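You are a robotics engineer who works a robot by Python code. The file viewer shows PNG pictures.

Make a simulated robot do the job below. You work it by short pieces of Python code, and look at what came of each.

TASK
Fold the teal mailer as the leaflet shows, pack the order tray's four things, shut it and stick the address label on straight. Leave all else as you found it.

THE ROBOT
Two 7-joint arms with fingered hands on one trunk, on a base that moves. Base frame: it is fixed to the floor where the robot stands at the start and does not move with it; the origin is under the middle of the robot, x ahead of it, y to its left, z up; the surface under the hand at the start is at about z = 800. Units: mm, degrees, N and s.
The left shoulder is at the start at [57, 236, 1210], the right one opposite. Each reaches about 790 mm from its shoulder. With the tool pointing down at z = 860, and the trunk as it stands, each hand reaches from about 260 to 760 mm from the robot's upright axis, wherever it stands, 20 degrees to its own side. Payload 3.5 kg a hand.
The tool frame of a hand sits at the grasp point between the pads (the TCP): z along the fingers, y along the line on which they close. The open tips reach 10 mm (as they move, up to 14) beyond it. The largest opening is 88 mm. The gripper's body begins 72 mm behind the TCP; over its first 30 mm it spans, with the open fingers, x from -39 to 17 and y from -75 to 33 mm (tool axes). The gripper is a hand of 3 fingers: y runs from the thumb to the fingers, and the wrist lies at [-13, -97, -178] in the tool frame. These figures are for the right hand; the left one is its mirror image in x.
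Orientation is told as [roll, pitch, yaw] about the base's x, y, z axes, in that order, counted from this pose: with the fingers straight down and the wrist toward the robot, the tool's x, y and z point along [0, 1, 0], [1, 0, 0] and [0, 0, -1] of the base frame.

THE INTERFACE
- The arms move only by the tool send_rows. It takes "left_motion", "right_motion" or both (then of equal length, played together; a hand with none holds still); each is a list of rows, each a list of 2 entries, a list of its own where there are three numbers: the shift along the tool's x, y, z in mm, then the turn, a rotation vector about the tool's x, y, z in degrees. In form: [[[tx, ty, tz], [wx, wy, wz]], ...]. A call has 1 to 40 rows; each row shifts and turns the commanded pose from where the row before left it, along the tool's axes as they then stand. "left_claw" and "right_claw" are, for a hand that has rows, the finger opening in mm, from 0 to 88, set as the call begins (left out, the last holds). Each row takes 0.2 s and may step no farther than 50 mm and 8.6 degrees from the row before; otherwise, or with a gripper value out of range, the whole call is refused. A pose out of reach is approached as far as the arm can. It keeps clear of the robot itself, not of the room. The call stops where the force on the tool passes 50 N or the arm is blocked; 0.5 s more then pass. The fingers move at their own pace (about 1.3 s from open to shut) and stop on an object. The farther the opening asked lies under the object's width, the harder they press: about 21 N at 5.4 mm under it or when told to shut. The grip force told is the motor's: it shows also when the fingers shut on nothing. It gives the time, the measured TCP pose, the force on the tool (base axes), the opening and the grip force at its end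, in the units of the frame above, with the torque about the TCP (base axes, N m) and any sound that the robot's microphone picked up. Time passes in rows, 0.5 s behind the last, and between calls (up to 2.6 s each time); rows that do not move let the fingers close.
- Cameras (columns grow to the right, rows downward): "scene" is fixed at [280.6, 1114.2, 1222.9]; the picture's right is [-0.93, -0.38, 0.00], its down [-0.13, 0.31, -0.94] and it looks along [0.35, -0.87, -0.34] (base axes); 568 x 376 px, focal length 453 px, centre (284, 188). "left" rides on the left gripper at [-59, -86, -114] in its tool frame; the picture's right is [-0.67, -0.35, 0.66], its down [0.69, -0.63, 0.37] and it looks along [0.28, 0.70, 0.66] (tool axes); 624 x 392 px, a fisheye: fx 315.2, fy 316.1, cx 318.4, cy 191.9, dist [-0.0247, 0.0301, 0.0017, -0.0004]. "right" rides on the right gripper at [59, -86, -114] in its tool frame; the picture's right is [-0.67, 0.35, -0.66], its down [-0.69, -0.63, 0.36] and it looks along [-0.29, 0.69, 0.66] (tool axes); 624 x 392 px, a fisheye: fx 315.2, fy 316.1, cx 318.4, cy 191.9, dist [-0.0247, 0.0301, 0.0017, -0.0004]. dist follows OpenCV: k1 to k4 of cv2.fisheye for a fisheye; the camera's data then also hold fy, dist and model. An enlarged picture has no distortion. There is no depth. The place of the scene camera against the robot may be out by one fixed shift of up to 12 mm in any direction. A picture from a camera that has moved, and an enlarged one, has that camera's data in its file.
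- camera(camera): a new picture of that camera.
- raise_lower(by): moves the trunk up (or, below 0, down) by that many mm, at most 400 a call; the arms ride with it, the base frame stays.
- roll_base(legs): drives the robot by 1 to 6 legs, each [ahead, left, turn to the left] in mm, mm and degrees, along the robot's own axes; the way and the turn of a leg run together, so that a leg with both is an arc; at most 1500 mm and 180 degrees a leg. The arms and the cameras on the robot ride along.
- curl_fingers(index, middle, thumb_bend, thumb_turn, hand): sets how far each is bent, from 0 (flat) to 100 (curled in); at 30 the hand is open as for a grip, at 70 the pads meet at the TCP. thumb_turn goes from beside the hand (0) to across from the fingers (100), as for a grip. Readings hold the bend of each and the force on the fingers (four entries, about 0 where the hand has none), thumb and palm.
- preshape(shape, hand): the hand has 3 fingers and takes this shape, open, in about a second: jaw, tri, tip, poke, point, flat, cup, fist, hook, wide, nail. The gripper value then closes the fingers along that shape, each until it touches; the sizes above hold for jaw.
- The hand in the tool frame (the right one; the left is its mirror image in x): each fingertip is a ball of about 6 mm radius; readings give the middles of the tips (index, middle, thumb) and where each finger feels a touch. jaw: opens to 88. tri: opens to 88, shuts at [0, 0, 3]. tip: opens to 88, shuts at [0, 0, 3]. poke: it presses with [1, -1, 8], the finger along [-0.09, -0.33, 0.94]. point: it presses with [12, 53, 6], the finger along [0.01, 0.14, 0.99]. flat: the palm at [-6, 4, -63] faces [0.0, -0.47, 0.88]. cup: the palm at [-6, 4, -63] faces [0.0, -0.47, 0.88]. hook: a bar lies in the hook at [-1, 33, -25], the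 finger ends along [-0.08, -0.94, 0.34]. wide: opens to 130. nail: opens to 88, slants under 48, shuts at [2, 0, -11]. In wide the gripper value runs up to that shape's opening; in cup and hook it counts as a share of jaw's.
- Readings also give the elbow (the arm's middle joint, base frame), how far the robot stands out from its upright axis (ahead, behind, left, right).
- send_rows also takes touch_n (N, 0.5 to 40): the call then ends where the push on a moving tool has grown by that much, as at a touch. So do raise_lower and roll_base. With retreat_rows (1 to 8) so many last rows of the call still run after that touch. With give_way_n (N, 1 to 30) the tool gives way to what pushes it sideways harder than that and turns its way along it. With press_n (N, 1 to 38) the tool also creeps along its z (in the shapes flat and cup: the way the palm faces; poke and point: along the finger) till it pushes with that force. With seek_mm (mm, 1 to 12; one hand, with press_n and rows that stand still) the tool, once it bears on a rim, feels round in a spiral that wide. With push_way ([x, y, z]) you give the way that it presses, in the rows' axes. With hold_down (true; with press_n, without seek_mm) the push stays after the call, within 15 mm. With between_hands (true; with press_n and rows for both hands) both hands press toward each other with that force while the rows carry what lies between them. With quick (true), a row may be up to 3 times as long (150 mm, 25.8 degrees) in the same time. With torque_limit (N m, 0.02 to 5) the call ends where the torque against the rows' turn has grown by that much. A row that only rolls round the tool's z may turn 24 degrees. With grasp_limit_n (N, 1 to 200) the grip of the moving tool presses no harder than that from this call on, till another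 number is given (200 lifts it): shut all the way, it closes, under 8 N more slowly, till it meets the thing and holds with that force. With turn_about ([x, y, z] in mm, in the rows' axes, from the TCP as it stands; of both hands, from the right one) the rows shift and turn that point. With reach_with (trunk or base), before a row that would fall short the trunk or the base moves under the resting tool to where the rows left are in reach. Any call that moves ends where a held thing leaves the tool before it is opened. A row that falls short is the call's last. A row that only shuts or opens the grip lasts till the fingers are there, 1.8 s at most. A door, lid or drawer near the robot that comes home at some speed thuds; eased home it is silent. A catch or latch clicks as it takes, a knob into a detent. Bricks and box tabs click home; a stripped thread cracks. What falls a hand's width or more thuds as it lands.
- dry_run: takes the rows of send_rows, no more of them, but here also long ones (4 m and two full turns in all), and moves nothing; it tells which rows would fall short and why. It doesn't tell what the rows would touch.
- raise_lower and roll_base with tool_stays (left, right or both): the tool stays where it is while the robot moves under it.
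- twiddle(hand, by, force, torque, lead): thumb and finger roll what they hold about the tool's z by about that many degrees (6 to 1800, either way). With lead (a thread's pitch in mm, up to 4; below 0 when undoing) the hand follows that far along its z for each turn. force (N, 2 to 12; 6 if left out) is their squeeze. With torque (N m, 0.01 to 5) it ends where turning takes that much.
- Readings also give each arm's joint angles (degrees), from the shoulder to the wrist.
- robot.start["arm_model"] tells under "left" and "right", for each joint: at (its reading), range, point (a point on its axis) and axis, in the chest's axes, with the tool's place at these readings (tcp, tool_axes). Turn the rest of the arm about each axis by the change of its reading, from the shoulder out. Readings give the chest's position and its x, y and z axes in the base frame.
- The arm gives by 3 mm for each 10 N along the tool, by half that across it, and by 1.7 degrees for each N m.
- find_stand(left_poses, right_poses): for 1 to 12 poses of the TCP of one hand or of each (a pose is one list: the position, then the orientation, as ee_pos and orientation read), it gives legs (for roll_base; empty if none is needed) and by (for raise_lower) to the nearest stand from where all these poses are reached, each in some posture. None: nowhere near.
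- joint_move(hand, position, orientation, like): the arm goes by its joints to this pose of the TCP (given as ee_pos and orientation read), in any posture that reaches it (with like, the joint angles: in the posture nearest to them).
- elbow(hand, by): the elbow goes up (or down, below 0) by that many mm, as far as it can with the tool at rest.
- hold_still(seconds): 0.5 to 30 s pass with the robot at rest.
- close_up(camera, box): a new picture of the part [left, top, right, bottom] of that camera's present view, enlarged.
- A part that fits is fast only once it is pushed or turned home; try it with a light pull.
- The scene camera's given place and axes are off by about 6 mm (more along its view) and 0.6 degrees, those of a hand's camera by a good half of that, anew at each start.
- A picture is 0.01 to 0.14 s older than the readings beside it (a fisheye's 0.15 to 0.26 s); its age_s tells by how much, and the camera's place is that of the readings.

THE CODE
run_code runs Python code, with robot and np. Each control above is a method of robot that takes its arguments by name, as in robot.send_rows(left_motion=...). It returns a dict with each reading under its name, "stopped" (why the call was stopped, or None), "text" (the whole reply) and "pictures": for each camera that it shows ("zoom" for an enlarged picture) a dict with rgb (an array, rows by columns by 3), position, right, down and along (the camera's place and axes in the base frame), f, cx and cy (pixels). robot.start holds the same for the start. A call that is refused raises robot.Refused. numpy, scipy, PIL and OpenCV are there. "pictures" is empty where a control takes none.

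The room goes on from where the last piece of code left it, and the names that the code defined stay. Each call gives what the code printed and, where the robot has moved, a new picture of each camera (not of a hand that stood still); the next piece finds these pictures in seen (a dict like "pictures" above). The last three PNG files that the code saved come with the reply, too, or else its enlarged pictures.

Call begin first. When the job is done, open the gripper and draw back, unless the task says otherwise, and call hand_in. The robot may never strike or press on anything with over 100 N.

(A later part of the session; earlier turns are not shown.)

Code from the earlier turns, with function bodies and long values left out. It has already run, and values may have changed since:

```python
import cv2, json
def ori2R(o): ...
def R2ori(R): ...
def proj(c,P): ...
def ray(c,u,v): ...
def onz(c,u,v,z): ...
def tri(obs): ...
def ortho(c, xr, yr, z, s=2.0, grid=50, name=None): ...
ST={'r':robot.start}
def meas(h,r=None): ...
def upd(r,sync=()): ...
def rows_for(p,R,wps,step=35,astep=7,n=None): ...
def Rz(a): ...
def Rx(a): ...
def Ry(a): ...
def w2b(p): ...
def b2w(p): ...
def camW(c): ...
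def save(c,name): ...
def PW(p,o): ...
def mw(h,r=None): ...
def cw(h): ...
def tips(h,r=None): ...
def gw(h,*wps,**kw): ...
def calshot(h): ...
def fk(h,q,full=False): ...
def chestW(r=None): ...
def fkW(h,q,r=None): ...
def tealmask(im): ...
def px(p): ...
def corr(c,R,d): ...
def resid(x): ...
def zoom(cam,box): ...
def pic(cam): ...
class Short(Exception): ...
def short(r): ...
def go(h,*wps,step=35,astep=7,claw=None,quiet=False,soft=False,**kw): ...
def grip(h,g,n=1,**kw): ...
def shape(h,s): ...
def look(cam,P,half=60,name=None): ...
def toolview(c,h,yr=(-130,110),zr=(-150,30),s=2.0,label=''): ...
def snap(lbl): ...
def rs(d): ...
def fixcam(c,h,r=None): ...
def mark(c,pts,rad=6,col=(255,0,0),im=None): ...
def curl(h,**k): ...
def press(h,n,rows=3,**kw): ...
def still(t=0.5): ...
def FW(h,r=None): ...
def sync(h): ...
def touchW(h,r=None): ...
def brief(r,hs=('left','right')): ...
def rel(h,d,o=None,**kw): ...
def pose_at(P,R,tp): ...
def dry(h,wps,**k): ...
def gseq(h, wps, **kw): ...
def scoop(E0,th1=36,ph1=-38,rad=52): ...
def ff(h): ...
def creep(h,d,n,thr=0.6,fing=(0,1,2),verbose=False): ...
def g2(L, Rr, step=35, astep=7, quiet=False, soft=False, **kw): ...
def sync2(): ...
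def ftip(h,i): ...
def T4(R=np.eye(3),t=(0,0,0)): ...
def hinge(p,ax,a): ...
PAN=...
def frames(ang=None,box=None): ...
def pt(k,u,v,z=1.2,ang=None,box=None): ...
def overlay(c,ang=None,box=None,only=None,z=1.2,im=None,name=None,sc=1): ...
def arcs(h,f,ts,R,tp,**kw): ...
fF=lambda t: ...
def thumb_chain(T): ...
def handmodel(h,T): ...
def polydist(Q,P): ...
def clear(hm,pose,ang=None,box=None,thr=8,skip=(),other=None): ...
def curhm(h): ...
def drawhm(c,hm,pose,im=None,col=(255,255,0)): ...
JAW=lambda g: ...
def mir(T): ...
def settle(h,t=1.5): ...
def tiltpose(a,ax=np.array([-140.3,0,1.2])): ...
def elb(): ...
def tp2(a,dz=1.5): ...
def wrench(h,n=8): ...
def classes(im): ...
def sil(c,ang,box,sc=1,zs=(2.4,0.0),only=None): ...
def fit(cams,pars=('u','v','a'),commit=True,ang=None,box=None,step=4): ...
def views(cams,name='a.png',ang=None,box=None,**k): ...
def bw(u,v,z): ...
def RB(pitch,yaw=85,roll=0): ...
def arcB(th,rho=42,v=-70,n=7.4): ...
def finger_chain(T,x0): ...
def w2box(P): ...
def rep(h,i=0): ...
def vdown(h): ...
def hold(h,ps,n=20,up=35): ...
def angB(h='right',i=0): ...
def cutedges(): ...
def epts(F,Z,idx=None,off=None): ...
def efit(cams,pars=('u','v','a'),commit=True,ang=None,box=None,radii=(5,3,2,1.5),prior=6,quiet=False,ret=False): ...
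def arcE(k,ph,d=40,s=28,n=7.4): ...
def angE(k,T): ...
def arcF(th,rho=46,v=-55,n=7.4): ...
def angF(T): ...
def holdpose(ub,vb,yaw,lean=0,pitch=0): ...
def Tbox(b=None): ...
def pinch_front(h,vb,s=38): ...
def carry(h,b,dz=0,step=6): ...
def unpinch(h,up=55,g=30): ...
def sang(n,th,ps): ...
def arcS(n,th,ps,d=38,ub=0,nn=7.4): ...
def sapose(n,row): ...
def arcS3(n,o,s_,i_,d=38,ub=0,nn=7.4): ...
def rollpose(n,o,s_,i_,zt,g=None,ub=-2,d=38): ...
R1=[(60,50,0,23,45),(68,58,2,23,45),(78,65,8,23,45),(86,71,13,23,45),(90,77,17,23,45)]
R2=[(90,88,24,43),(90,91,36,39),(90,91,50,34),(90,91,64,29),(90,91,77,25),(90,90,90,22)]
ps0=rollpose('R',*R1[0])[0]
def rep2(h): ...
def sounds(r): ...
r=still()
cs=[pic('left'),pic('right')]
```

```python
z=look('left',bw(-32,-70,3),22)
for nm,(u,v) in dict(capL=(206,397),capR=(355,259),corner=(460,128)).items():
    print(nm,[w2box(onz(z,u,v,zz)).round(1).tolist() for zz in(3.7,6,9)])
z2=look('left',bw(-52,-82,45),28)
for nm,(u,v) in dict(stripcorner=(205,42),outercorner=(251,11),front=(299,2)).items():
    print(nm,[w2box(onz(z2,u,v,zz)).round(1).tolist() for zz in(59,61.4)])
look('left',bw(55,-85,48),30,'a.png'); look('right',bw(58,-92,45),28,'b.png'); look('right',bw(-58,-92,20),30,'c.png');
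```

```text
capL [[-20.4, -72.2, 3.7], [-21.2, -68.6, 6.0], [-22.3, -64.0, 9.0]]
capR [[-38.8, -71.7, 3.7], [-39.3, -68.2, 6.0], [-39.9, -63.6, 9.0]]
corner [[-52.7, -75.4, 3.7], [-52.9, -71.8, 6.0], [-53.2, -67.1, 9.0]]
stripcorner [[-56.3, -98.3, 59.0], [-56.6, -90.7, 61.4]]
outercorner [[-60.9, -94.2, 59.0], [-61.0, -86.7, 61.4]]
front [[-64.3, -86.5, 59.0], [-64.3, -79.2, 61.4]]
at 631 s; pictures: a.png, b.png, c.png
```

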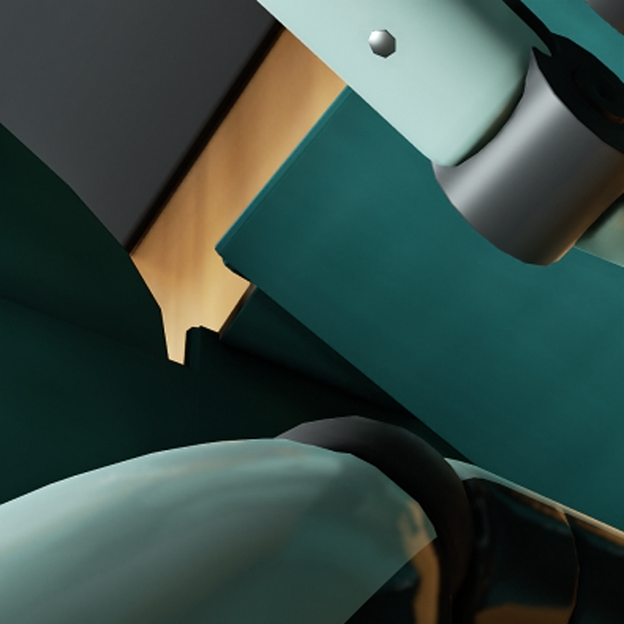

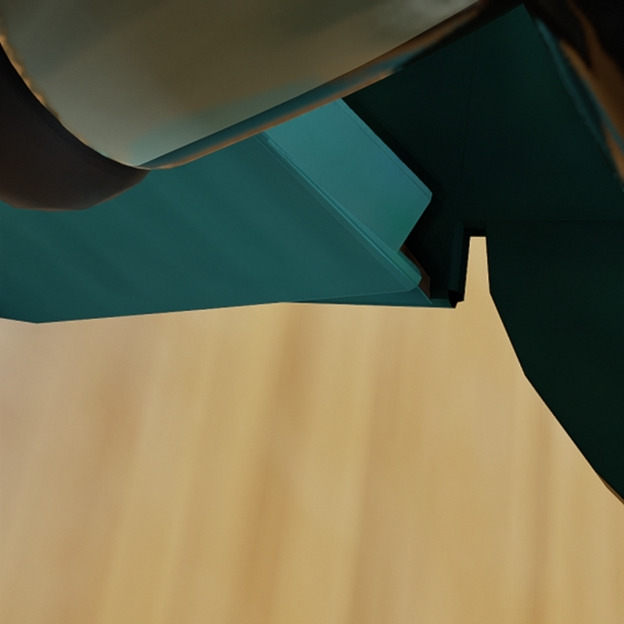

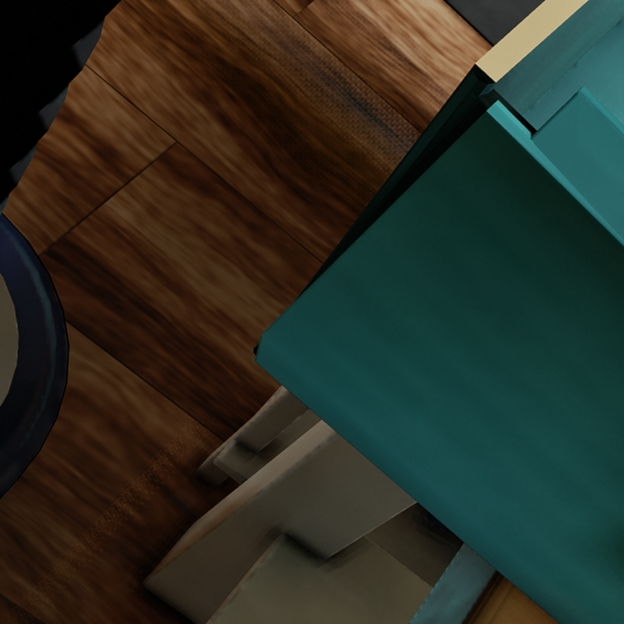

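```python
zf=look('right',bw(-55,-89,58),12); zb=look('right',bw(58,-90,58),17)
def ov2(c,ang,only,box=None):
    im=overlay(c,ang,box,only=only,z=0.0); return im
ims=[]
for c in(zf,zb):
    ims.append(np.hstack([c['rgb'].copy()]+[ov2(c,{'oR':91,'sR':s_,'iR':161-s_,'F':85},['oR','sR','iR','F','feR','B','beR']) for s_ in(90,70)]))
im=np.vstack(ims); im=(255*(im/255.)**0.6).astype(np.uint8); save(cv2.resize(im,None,fx=.8,fy=.8),'a.png')
```

```text
at 631 s; pictures: a.png
```

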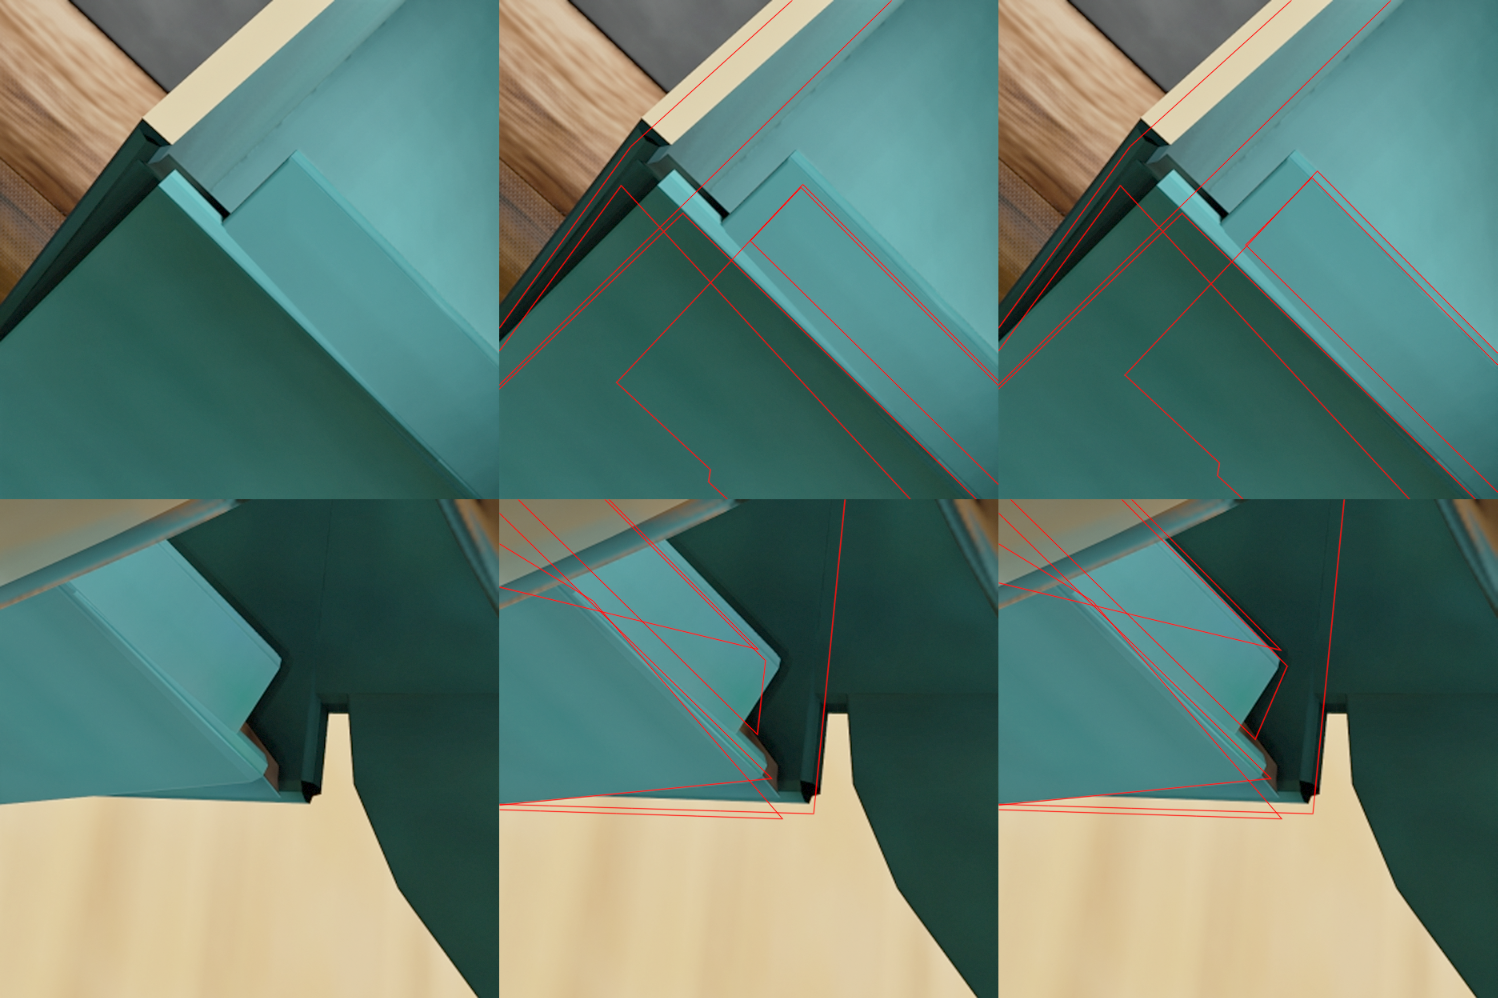

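```python
print(touchW('right'),[w2box(t) for t in touchW('right') if t])
for i in range(5):
    r=rel('right',[0,0.5,1.5],step=1,quiet=True,soft=True); sounds(r); r=still(); sounds(r); rep2('right')
    if FW('right')[2]<-5: break
look('left',bw(-32,-72,3),22,'a.png');
```

```text
[[-165.5, -66.6, 31.1], [-149.1, -67.3, 28.1], [-160.6, -91.6, 33.8]] [array([ -9.6, -70.3,  31.1]), array([  6.8, -69.8,  28.1]), array([ -2.8, -94.9,  33.8])]
  tips(box) [ -9.7 -68.1  32.1] [ -3.9 -98.8  33.6] gap 23.8 ff [ 8.2  4.9 11. ] F [-0.9  2.6  2.6]
  tips(box) [ -8.3 -68.6  31. ] [ -2.3 -98.1  33.1] gap 23.2 ff [ 7.6  4.4 10.7] F [-2.2  2.4  0. ]
  tips(box) [ -6.5 -66.8  31.2] [ -2.2 -98.4  33.1] gap 23.2 ff [ 7.4  4.6 11.4] F [-1.9  2.  -0.1]
  tips(box) [ -8.  -68.4  32.2] [  -3.7 -100.1   34.1] gap 23.1 ff [6.9 4.2 9.7] F [-1.8  2.7  0.2]
  tips(box) [ -7.1 -70.9  32.8] [  -2.5 -100.    34.3] gap 20.3 ff [ 6.7  3.8 11.2] F [-1.3  1.4 -0.4]
at 637 s; pictures: scene, right, a.png
```

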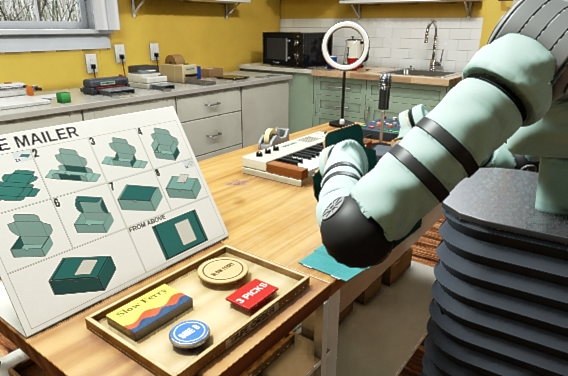

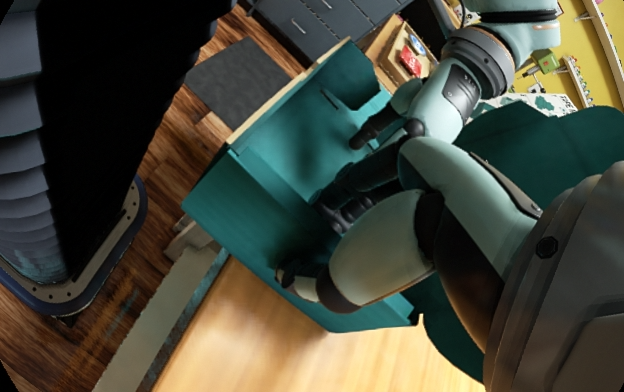

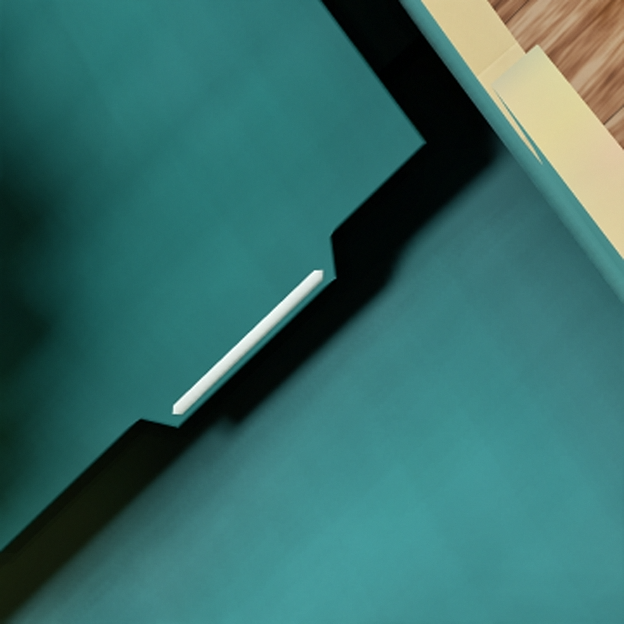

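```python
r=still(1); rep2('right'); sounds(r)
r=grip('right',4,n=6,grasp_limit_n=22); rep2('right'); sounds(r)
r=still(1); rep2('right'); sounds(r)
look('left',bw(-32,-80,3),22,'a.png'); look('left',bw(0,-85,25),70,'b.png');
```

```text
tips(box) [ -7.1 -70.9  32.8] [  -2.5 -100.    34.3] gap 20.2 ff [ 6.8  3.7 11.1] F [-1.6  1.  -0.5]
  tips(box) [ -8.  -72.   34.5] [  -2.2 -100.    35.2] gap 16.6 ff [ 9.8  5.1 16.7] F [-1.1  0.6  0.1]
  tips(box) [ -8.1 -71.9  34.7] [  -2.3 -100.    35.4] gap 15.8 ff [ 9.2  5.7 16.6] F [-0.7 -0.2 -0.2]
at 641 s; pictures: scene, right, a.png, b.png
```

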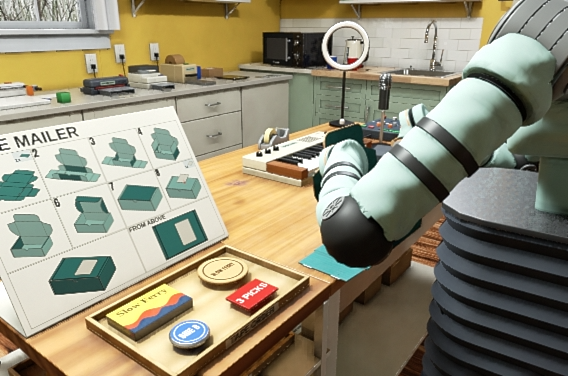

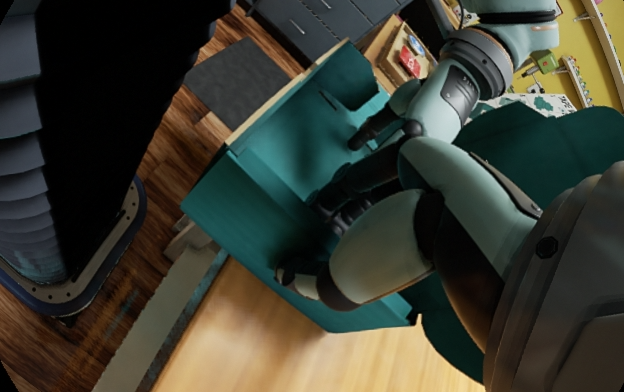

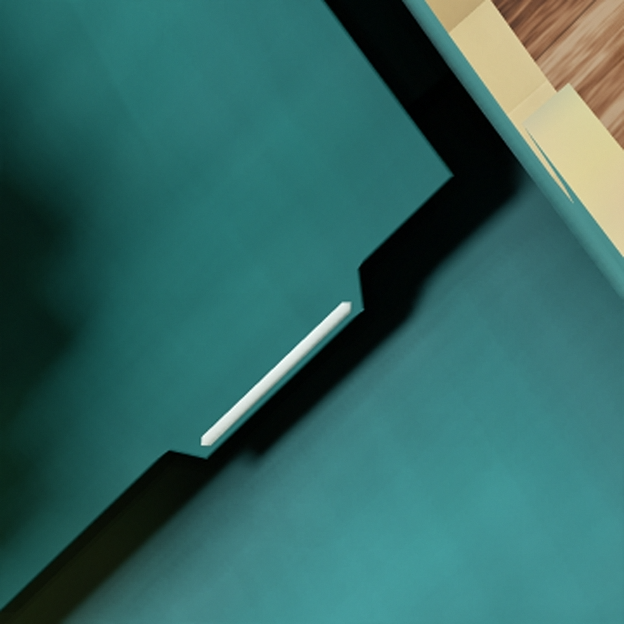

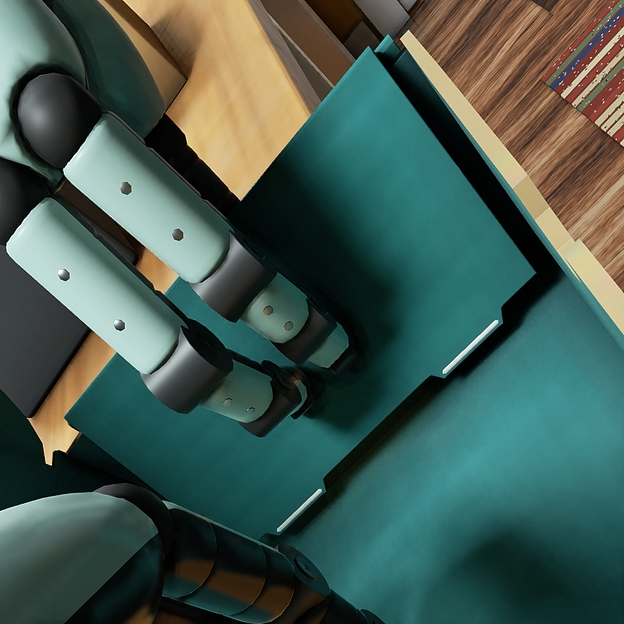

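```python
def wallpinch(n,g,z,ub=-2,pit=0):
    sg=1 if n=='L' else -1; T=np.array([ub,sg*99.9,z]); A=T+(g+12)*np.array([0,-sg*np.cos(np.radians(pit)),-np.sin(np.radians(pit))])
    return pose_at(bw(*((A+T)/2)),RB(pit,-90*sg),[0,0,2.8])
r=gw('right',wallpinch('R',28,30),step=3,quiet=True,soft=True,claw=28); still(); rep2('right')
r=gw('right',wallpinch('R',31,15),step=3,quiet=True,soft=True,claw=31); still(); rep2('right'); sounds(r)
for g in(24,18,12):
    r=gw('right',wallpinch('R',g,15.5),step=1.5,quiet=True,soft=True,claw=g-4,grasp_limit_n=25); sounds(r); r=still(); rep2('right'); sounds(r)
look('left',bw(-32,-80,3),22,'a.png'); look('left',bw(0,-85,25),70,'b.png');
```

```text
tips(box) [ -6.  -62.1  28.3] [  -0.9 -100.9   28.4] gap 26.7 ff [0.4 0.4 1.6] F [-0.5 -1.7  1.4]
  tips(box) [ -5.7 -58.   13.1] [  -1.5 -102.    14. ] gap 32.7 ff [0.5 0.2 1.2] F [-0.  -0.4 -0.1]
  tips(box) [ -7.6 -70.4  14.9] [  -2.2 -101.4   16. ] gap 20.8 ff [1.1 0.9 4.2] F [ 0.  -3.9 -0.3]
  tips(box) [ -8.  -75.7  14.6] [  -2.2 -100.9   16.8] gap 15.8 ff [3.4 2.1 8.2] F [-0.8 -3.3  0.2]
  tips(box) [ -5.3 -79.2  14.7] [ -2.  -99.7  14.5] gap 12.8 ff [ 8.3  5.3 15.6] F [ 0.  -1.4 -3.8]
at 650 s; pictures: scene, right, a.png, b.png
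```

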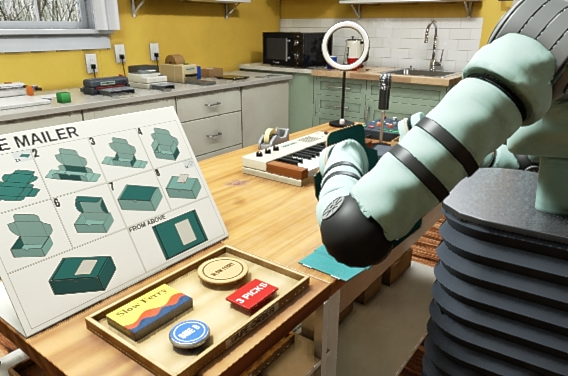

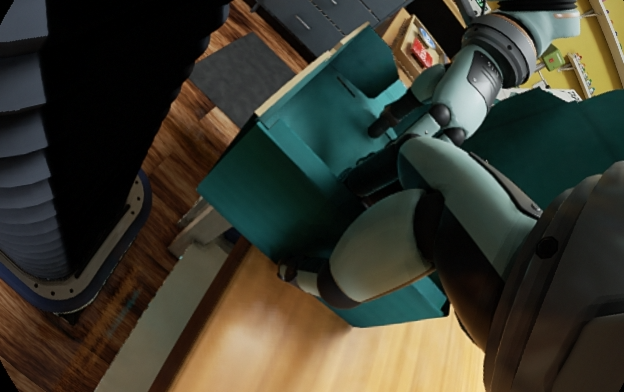

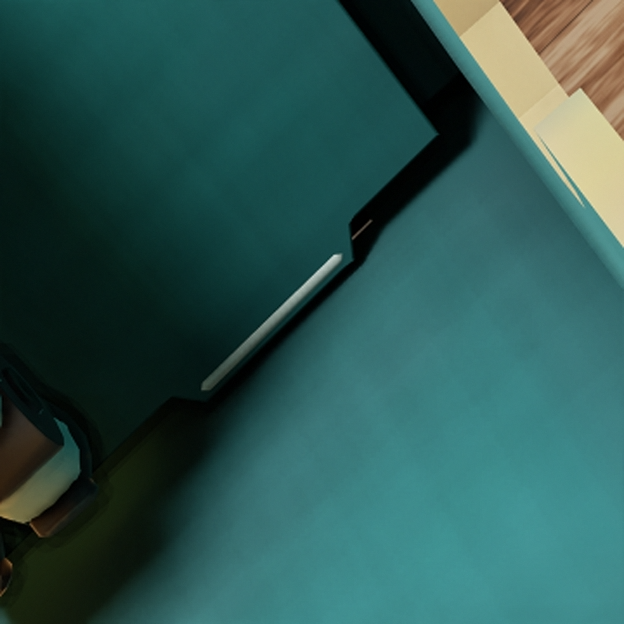

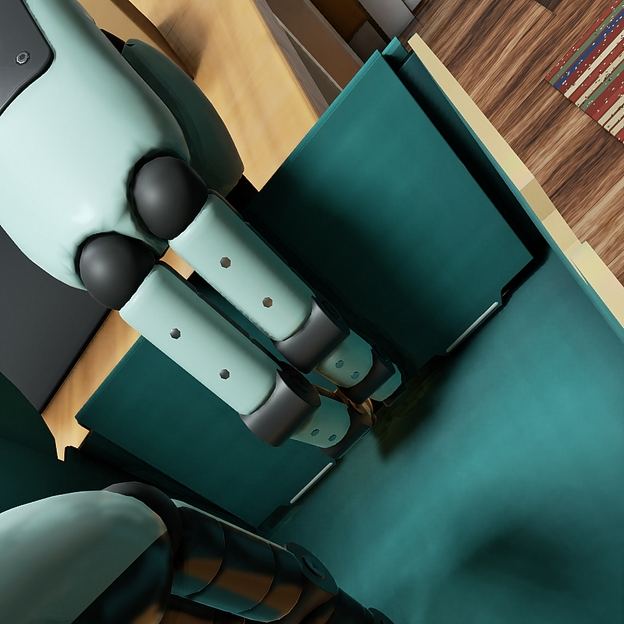

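```python
r=gw('right',wallpinch('R',9,15.5),step=1.5,quiet=True,soft=True,claw=0,grasp_limit_n=25); sounds(r); rep2('right')
r=grip('right',0,n=5); sounds(r); rep2('right'); r=still(1); rep2('right'); sounds(r); print(r['right_gripper_force'])
look('left',bw(-32,-84,3),22,'a.png'); look('left',bw(0,-85,25),70,'b.png');
```

```text
tips(box) [ -6.2 -79.7  13.5] [ -1.9 -99.6  15.3] gap 10.9 ff [ 9.3  5.5 16. ] F [-0.9 -1.  -5.3]
  tips(box) [ -5.2 -80.9  13.3] [ -1.  -98.1  15.4] gap 10.0 ff [ 9.6  5.8 15.6] F [-1.2 -0.  -5.3]
  tips(box) [ -5.2 -80.9  13.3] [ -1.  -98.1  15.4] gap 9.9 ff [ 9.3  6.  15.3] F [-0.9 -0.1 -5.7]
21.2
at 653 s; pictures: scene, a.png, b.png
```

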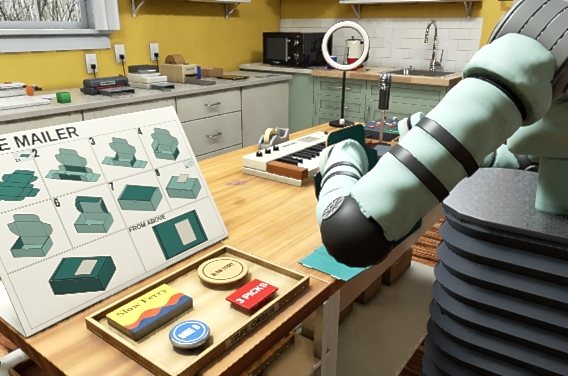

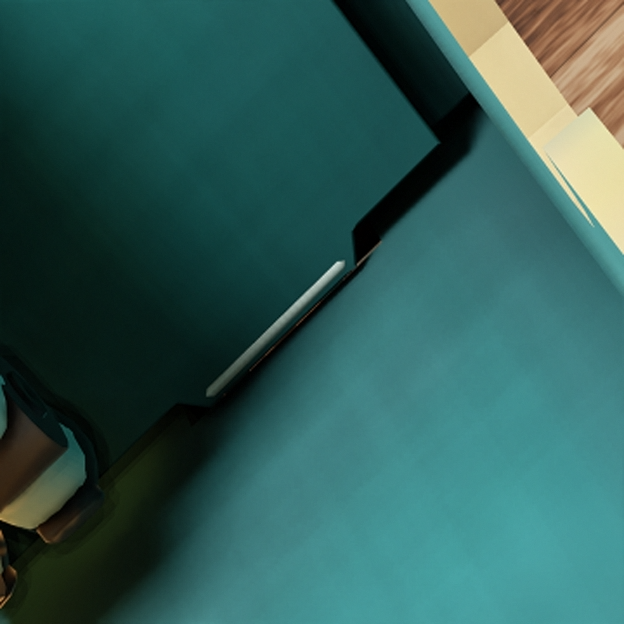

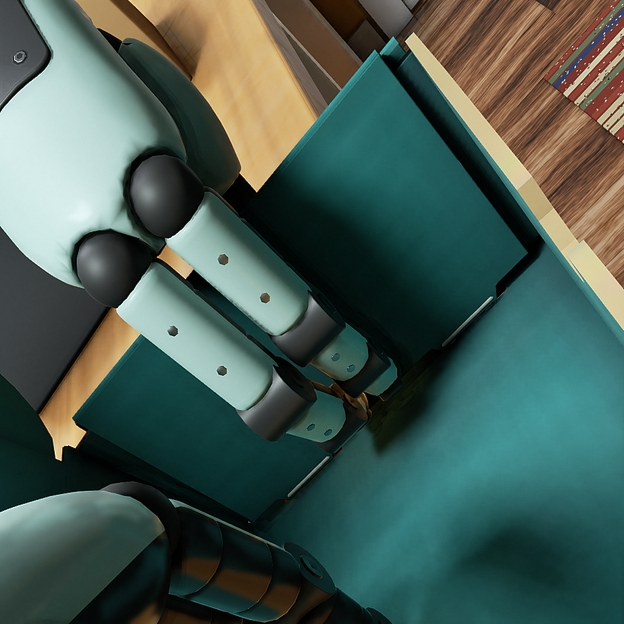

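```python
for i in range(6):
    r=rel('right',[0,0,-1.3],step=1.3,quiet=True,soft=True); sounds(r); rep2('right')
    if FW('right')[2]>9: break
r=still(1); sounds(r); rep2('right'); print(r['text'][-600:])
look('left',bw(-32,-84,3),22,'a.png'); look('right',bw(-55,-89,58),14,'b.png');
```

```text
tips(box) [ -5.4 -80.7  12.8] [ -1.2 -98.   14.9] gap 10.0 ff [ 9.6  6.1 16.7] F [-0.5 -2.1 -0.5]
  tips(box) [ -5.7 -82.5  13.7] [ -0.7 -99.7  15.7] gap 10.1 ff [ 9.8  6.4 16.2] F [-0.7 -0.6  2.5]
  tips(box) [ -5.5 -83.2  14.8] [ -0.9 -99.6  15.3] gap 10.1 ff [10.1  6.3 17.7] F [ 0.8 -1.1  5.9]
  tips(box) [ -6.5 -82.6  13.8] [ -1.9 -98.9  14.3] gap 10.4 ff [10.3  6.6 17.7] F [ 0.4 -1.7  7.8]
  tips(box) [ -6.5 -82.7  13.4] [ -2.  -99.1  13.9] gap 10.4 ff [10.4  6.7 17.9] F [-0.7 -1.2  9.5]
  tips(box) [ -6.5 -82.7  13.4] [ -2.  -99.1  13.9] gap 10.4 ff [10.5  6.7 18. ] F [-0.6 -1.  10.4]
jaw
right_bend: [70.0, 70.0, 65.0, 100.0]
right_finger forces: [10.5, 6.7, 0.0, 0.0, 18.0, 0.0]
right_fingertips: [[4.0, 7.6, 1.3], [-7.2, 9.9, 0.7], [-0.5, -8.8, 0.8]]
right_touch: [[3.1, 5.8, 1.4], [-7.6, 4.6, 2.0], [0.1, -4.8, 0.8]]
right_joint angles: [8.0, 22.0, -25.6, 118.5, 80.7, -101.2, -13.4]
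right_elbow: [115.8, -92.7, 921.5]
trunk travel left (down, up): [-280.0, 174.0]
robot x, y, heading: [105.9, 257.8, -11.9]
stands out: [394.0, 249.0, 458.0, 410.0]
chest position: [100.2, 257.3, 1205.4]
chest axes: [[0.9755, -0.2047, -0.0807], [0.2055, 0.9787, 0.0005], [0.0789, -0.0171, 0.9967]]
at 657 s; pictures: scene, a.png, b.png
```

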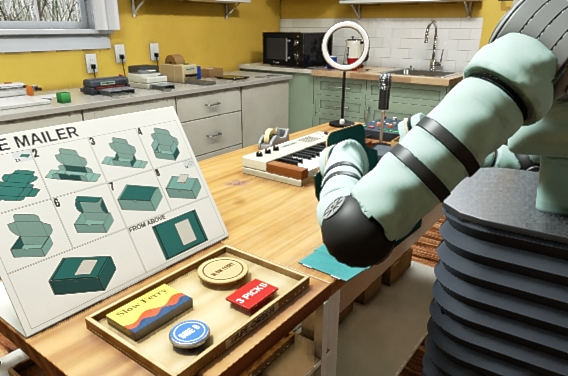

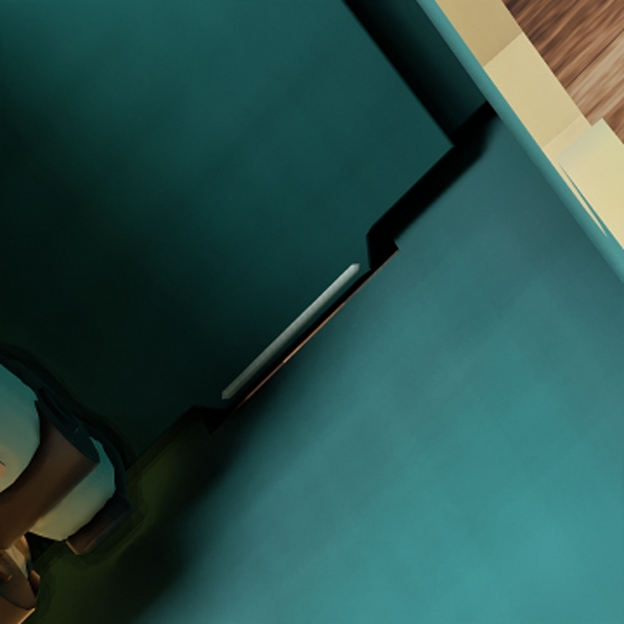

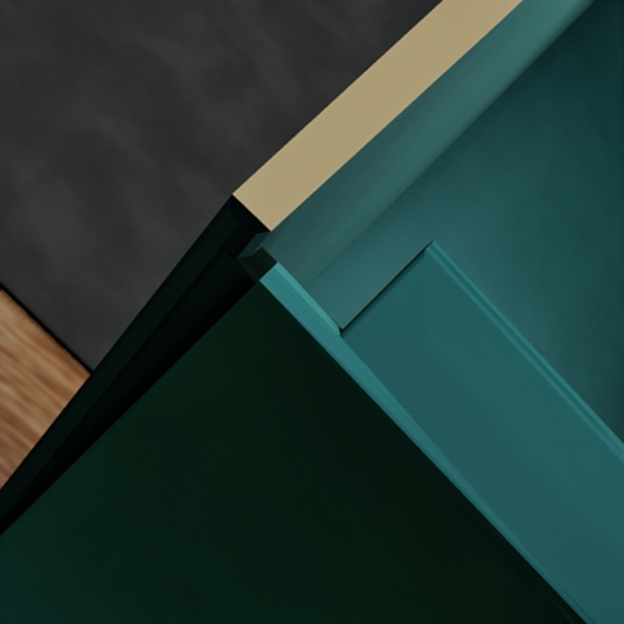

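```python
cs=[pic('left'),pic('right'),look('scene',[-100,0,110],130)]
efit(cs,('u','v','a','oR','sR','iR','F','B','lid'),ang={'oR':91,'sR':80,'iR':98},prior=10,radii=(6,4,2,1.5)); views(cs)
z=look('right',bw(58,-90,58),17); save((255*(z['rgb']/255.)**0.6).astype(np.uint8),'b.png')
z=look('left',bw(55,-85,30),40); save((255*(z['rgb']/255.)**0.5).astype(np.uint8),'c.png')
```

```text
efit {'u': '-150.1~0.1', 'v': '2.0~0.1', 'a': '-3.9~0.0', 'oR': '91.5~0.5', 'sR': '84.1~5.3', 'iR': '97.0~4.6', 'F': '86.0~0.5', 'B': '81.2~0.3', 'lid': '0.3~0.4'} n 289 med 0.36
at 657 s; pictures: a.png, b.png, c.png
```

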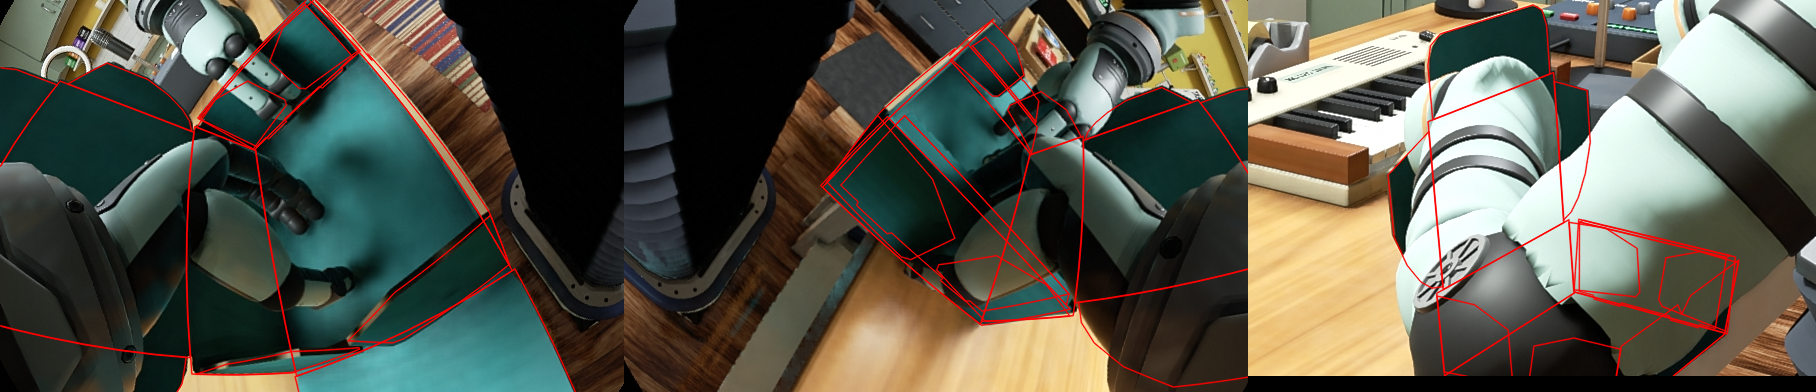

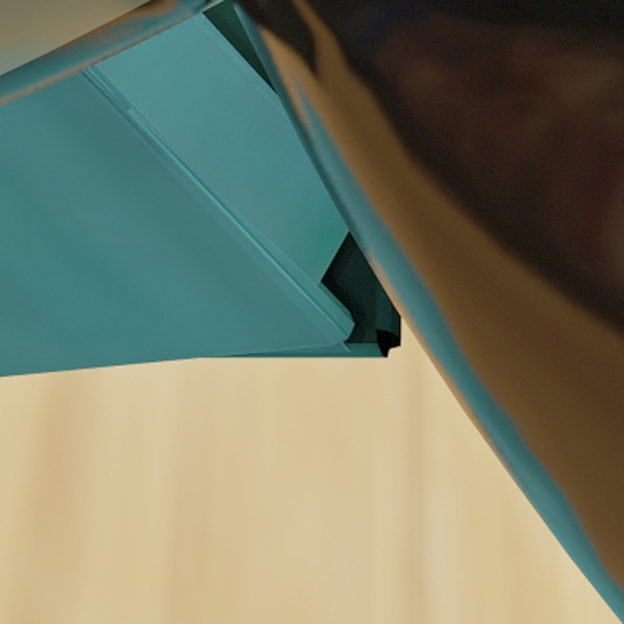

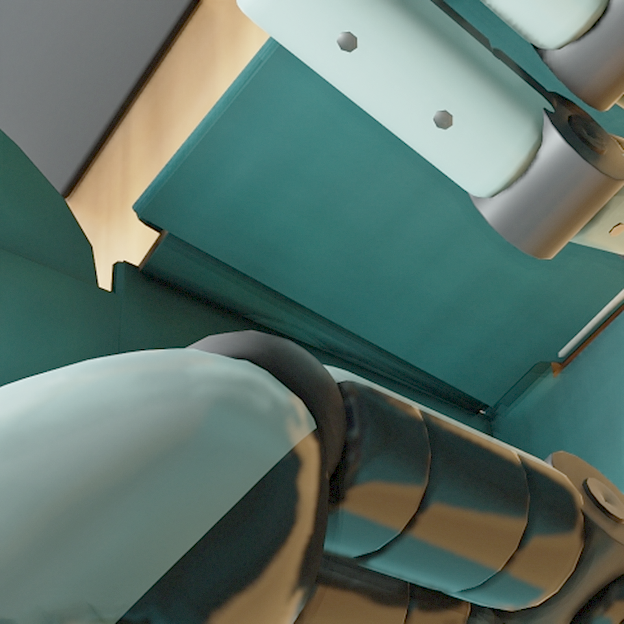

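```python
import inspect
cs=pic('scene'); cl=pic('left'); cr=pic('right')
save(cs,'a.png'); 
save(np.hstack([cl['rgb'],cr['rgb']]),'b.png')
z=look('left',bw(0,-88,30),75,'c.png')
rep2('right'); rep2('left')
print(PAN)
```

```text
tips(box) [ -7.7 -81.9  13.4] [ -3.3 -98.3  13.9] gap 10.4 ff [10.5  6.7 18. ] F [-0.6 -1.  10.4]
  tips(box) [13.8 12.3  9.5] [10.1 58.9 10.4] gap 37.7 ff [ 8.   0.5 11.6] F [ 1.8 -2.5 20.4]
{'base': (None, None, None, [(-59.3, -92.5), (-59.3, 92.5), (59.3, 92.5), (59.3, -92.5)]), 'F': ('base', (-59.3, 0), (0, 1, 0), [(-59.3, -90.3), (-117, -90.3), (-117, -10), (-107, 0), (-117, 10), (-117, 90.3), (-59.3, 90.3)]), 'B': ('base', (59.3, 0), (0, -1, 0), [(59.3, -90.3), (117, -90.3), (117, 90.3), (59.3, 90.3)]), 'lid': ('B', (117, 0), (0, -1, 0), [(117, -82.5), (230, -82.5), (230, 82.5), (117, 82.5)]), 'tuck': ('lid', (230, 0), (0, -1, 0), [(230, -77), (265, -77), (277, -72), (282.5, -60), (282.5, 60), (277, 72), (265, 77), (230, 77)]), 'feL': ('F', (0, 90.3), (1, 0, 0), [(-62, 90.3), (-62, 141), (-66, 144.5), (-99.5, 144.5), (-113, 120), (-115, 90.3)]), 'beL': ('B', (0, 90.3), (1, 0, 0), [(62, 90.3), (62, 141), (66, 144.5), (99.5, 144.5), (113, 120), (115, 90.3)]), 'oL': ('base', (0, 92.5), (1, 0, 0), [(-60.5, 92.5), (-60.5, 151.5), (60.5, 151.5), (60.5, 92.5)]), 'sL': ('oL', (0, 151.5), (1, 0, 0), [(-56.5, 151.5), (-56.5, 158), (56.5, 158), (56.5, 151.5)]), 'iL': ('sL', (0, 158), (1, 0, 0), [(-56.5, 158), (-53.5, 213.5), (-42, 213.5), (-41, 216.5), (-20, 216.5), (-19, 213.5), (19, 213.5), (20, 216.5), (41, 216.5), (42, 213.5), (53.5, 213.5), (56.5, 158)]), 'dL': ('lid', (0, 82.5), (1, 0, 0), [(119, 82.5), (122, 95), (130, 107), (145, 120), (167, 131), (207, 131), (223.5, 82.5)]), 'feR': ('F', (0, -90.3), (-1, 0, 0), [(-62, -90.3), (-62, -141), (-66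, -144.5), (-99.5, -144.5), (-113, -120), (-115, -90.3)]), 'beR': ('B', (0, -90.3), (-1, 0, 0), [(62, -90.3), (62, -141), (66, -144.5), (99.5, -144.5), (113, -120), (115, -90.3)]), 'oR': ('base', (0, -92.5), (-1, 0, 0), [(-60.5, -92.5), (-60.5, -151.5), (60.5, -151.5), (60.5, -92.5)]), 'sR': ('oR', (0, -151.5), (-1, 0, 0), [(-56.5, -151.5), (-56.5, -158), (56.5, -158), (56.5, -151.5)]), 'iR': ('sR', (0, -158), (-1, 0, 0), [(-56.5, -158), (-53.5, -213.5), (-42, -213.5), (-41, -216.5), (-20, -216.5), (-19, -213.5), (19, -213.5), (20, -216.5), (41, -216.5), (42, -213.5), (53.5, -213.5), (56.5, -158)]), 'dR': ('lid', (0, -82.5), (-1, 0, 0), [(119, -82.5), (122, -95), (130, -107), (145, -120), (167, -131), (207, -131), (223.5, -82.5)])}
at 657 s; pictures: a.png, b.png, c.png
```

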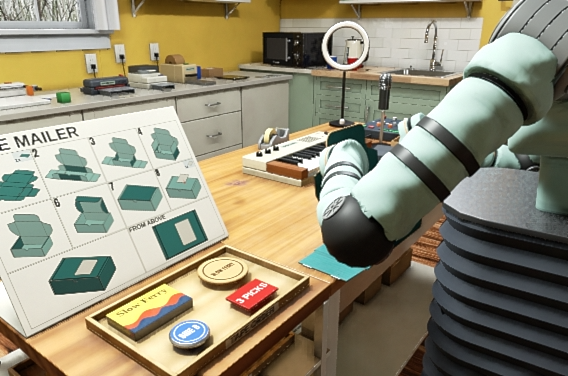

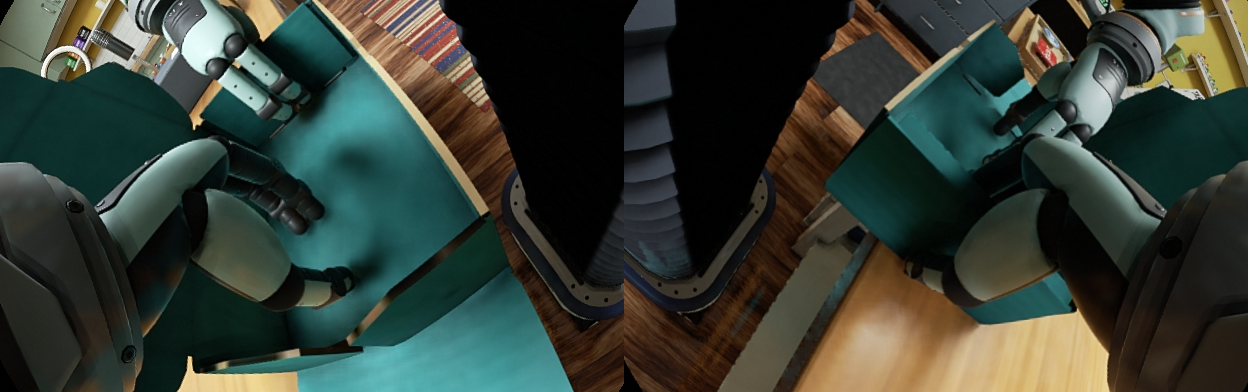

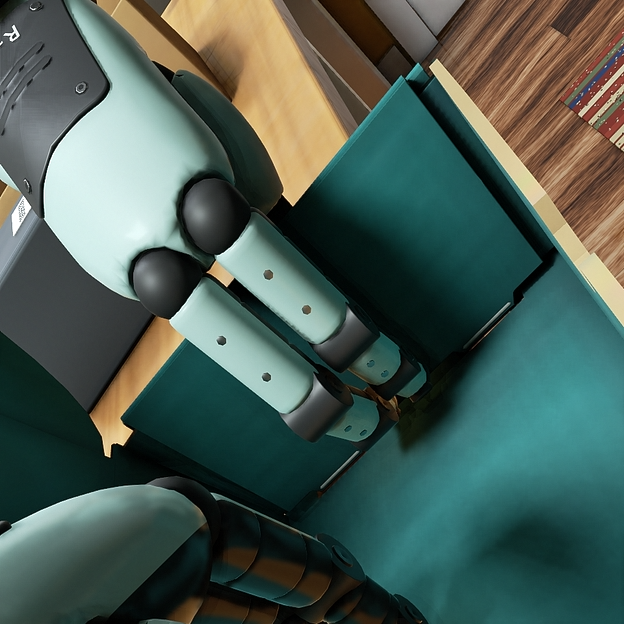

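```python
z1=look('left',bw(-31,-86,3),28); z2=look('left',bw(31,-86,3),28)
z3=look('left',bw(-55,-88,52),28); z4=look('left',bw(55,-88,52),28)
def gam(im,g=0.6): return (255*(im/255.)**g).astype(np.uint8)
def pad2(ims):
    H=max(i.shape[0] for i in ims); return np.hstack([np.pad(i,((0,H-i.shape[0]),(0,0),(0,0))) for i in ims])
save(gam(pad2([z1['rgb'],z2['rgb']])),'a.png'); save(gam(pad2([z3['rgb'],z4['rgb']])),'b.png')
z5=look('right',bw(-55,-88,50),35); save(gam(z5['rgb']),'c.png')
```

```text
at 657 s; pictures: a.png, b.png, c.png
```

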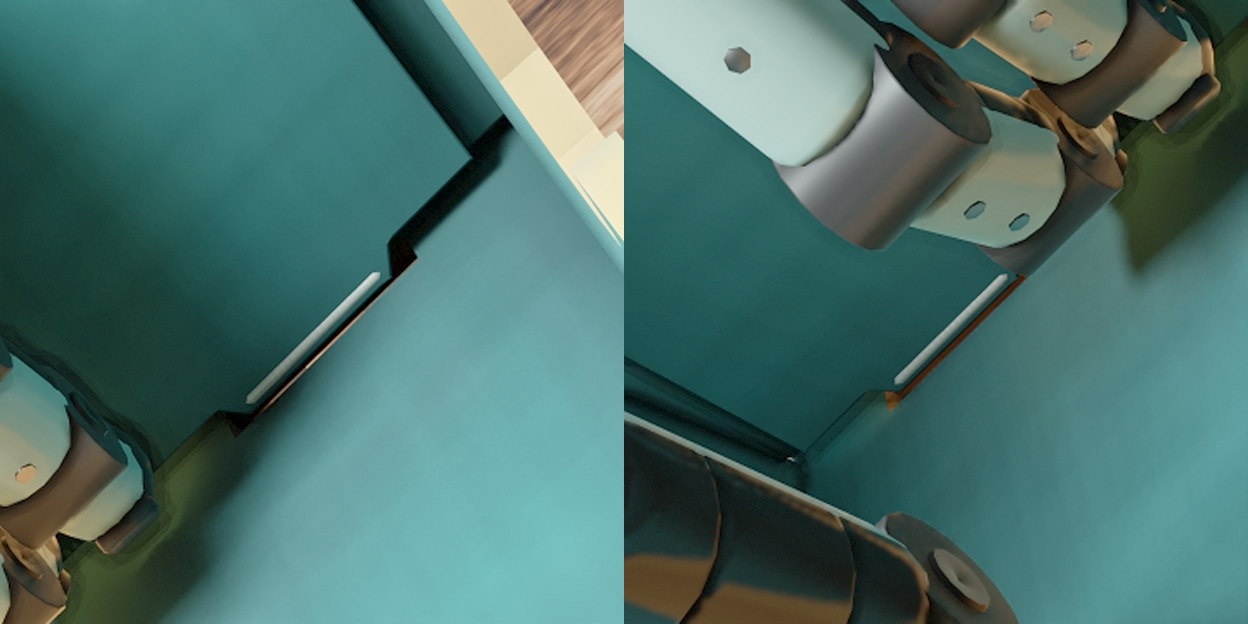

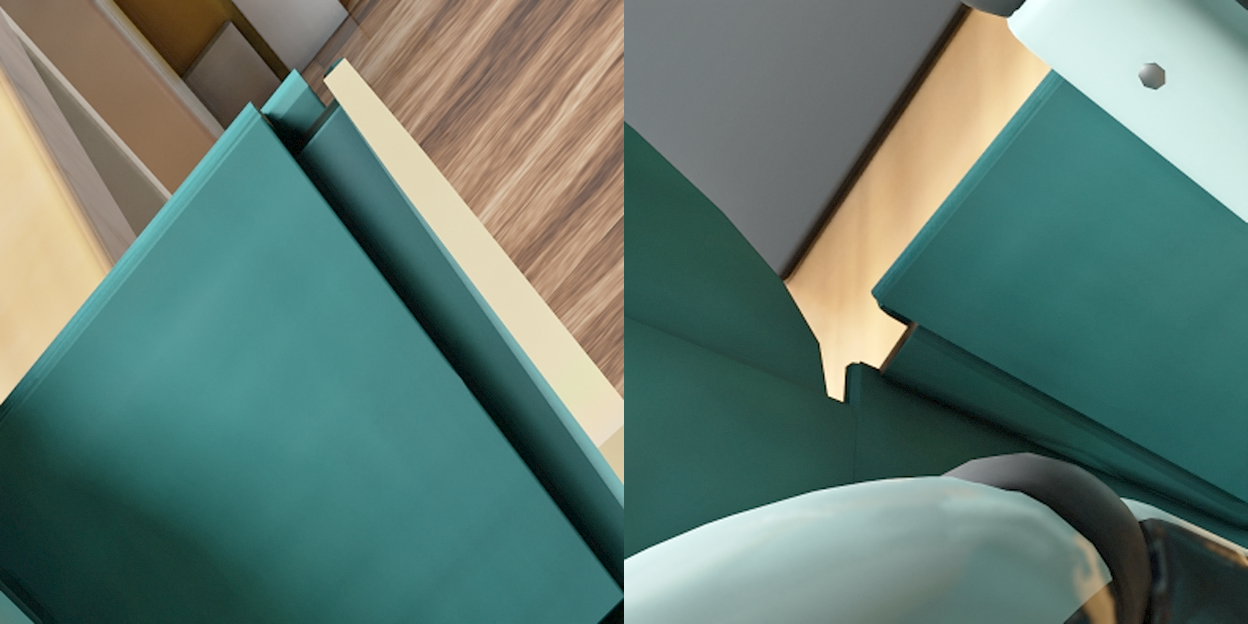

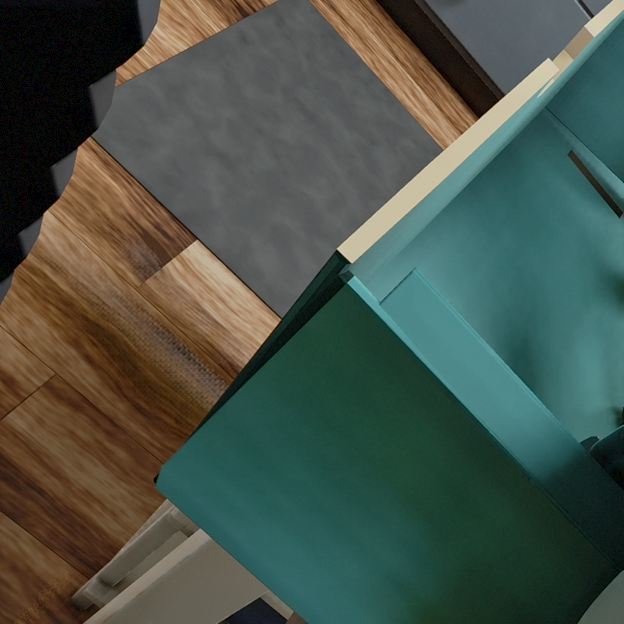

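```python
def tabs(name='a.png',cam='left',sg=-1,us=(-31,31),half=24):
    zs=[look(cam,bw(u,sg*86,3),half) for u in us]; save(gam(pad2([z['rgb'] for z in zs])),name); return zs
r=grip('right',0,n=5,grasp_limit_n=5); sounds(r); rep2('right')
zs=tabs('a.png')
```

```text
tips(box) [ -7.3 -78.8   9.7] [ -3.  -99.6  10.1] gap 10.0 ff [2.5 2.4 3.8] F [-0.5  0.6  8.2]
at 658 s; pictures: scene, a.png
```

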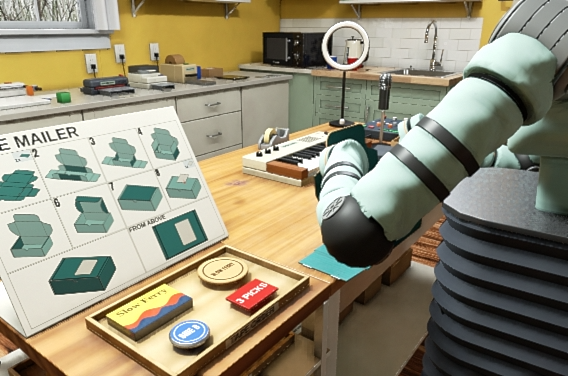

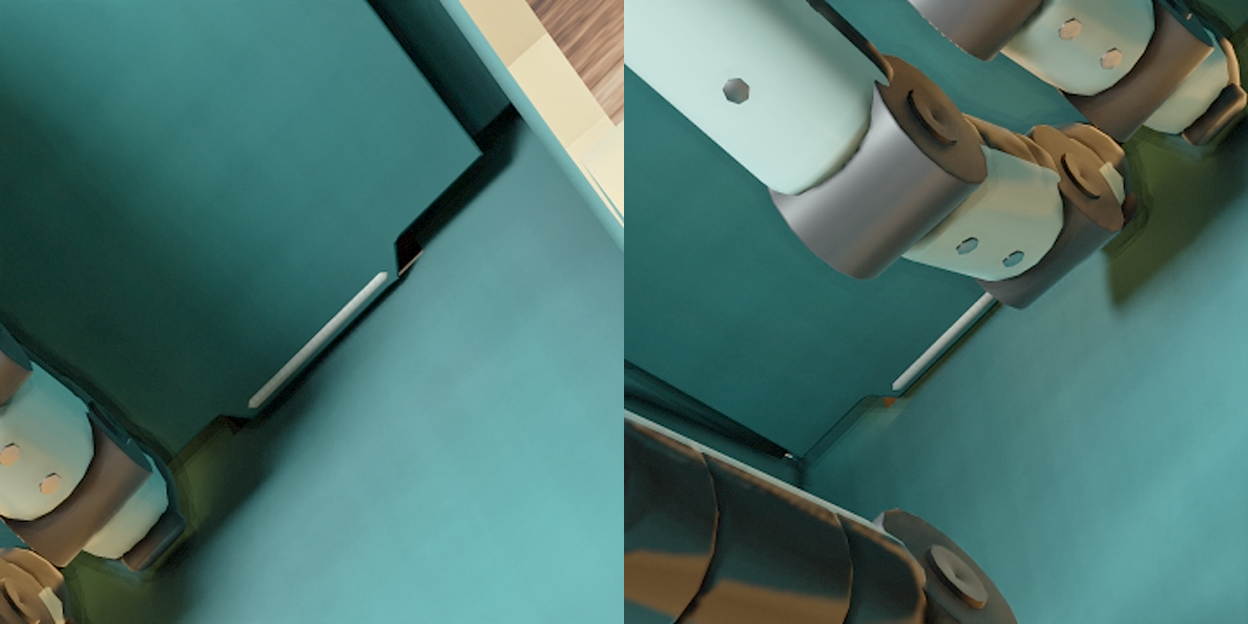

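```python
c=pic('left'); print(proj(c,bw(-31,215,2)),proj(c,bw(31,215,2)), proj(c,bw(31,86,2)),proj(c,bw(-31,86,2)))
c=pic('scene'); print(proj(c,bw(-31,215,2)),proj(c,bw(31,215,2)))
z1=look('scene',bw(0,215,2),45); save(z1,'a.png')
z2=look('left',bw(-31,86,2),25); save(gam(z2['rgb']),'b.png')
z3=zoom('scene',[0,130,110,265]); save(z3,'c.png')
```

```text
[554.5 586.9] [404.4 595.7] [332.  349.4] [444.7 293.3]
[336.9 278.1] [308.6 267.2]
at 658 s; pictures: a.png, b.png, c.png
```

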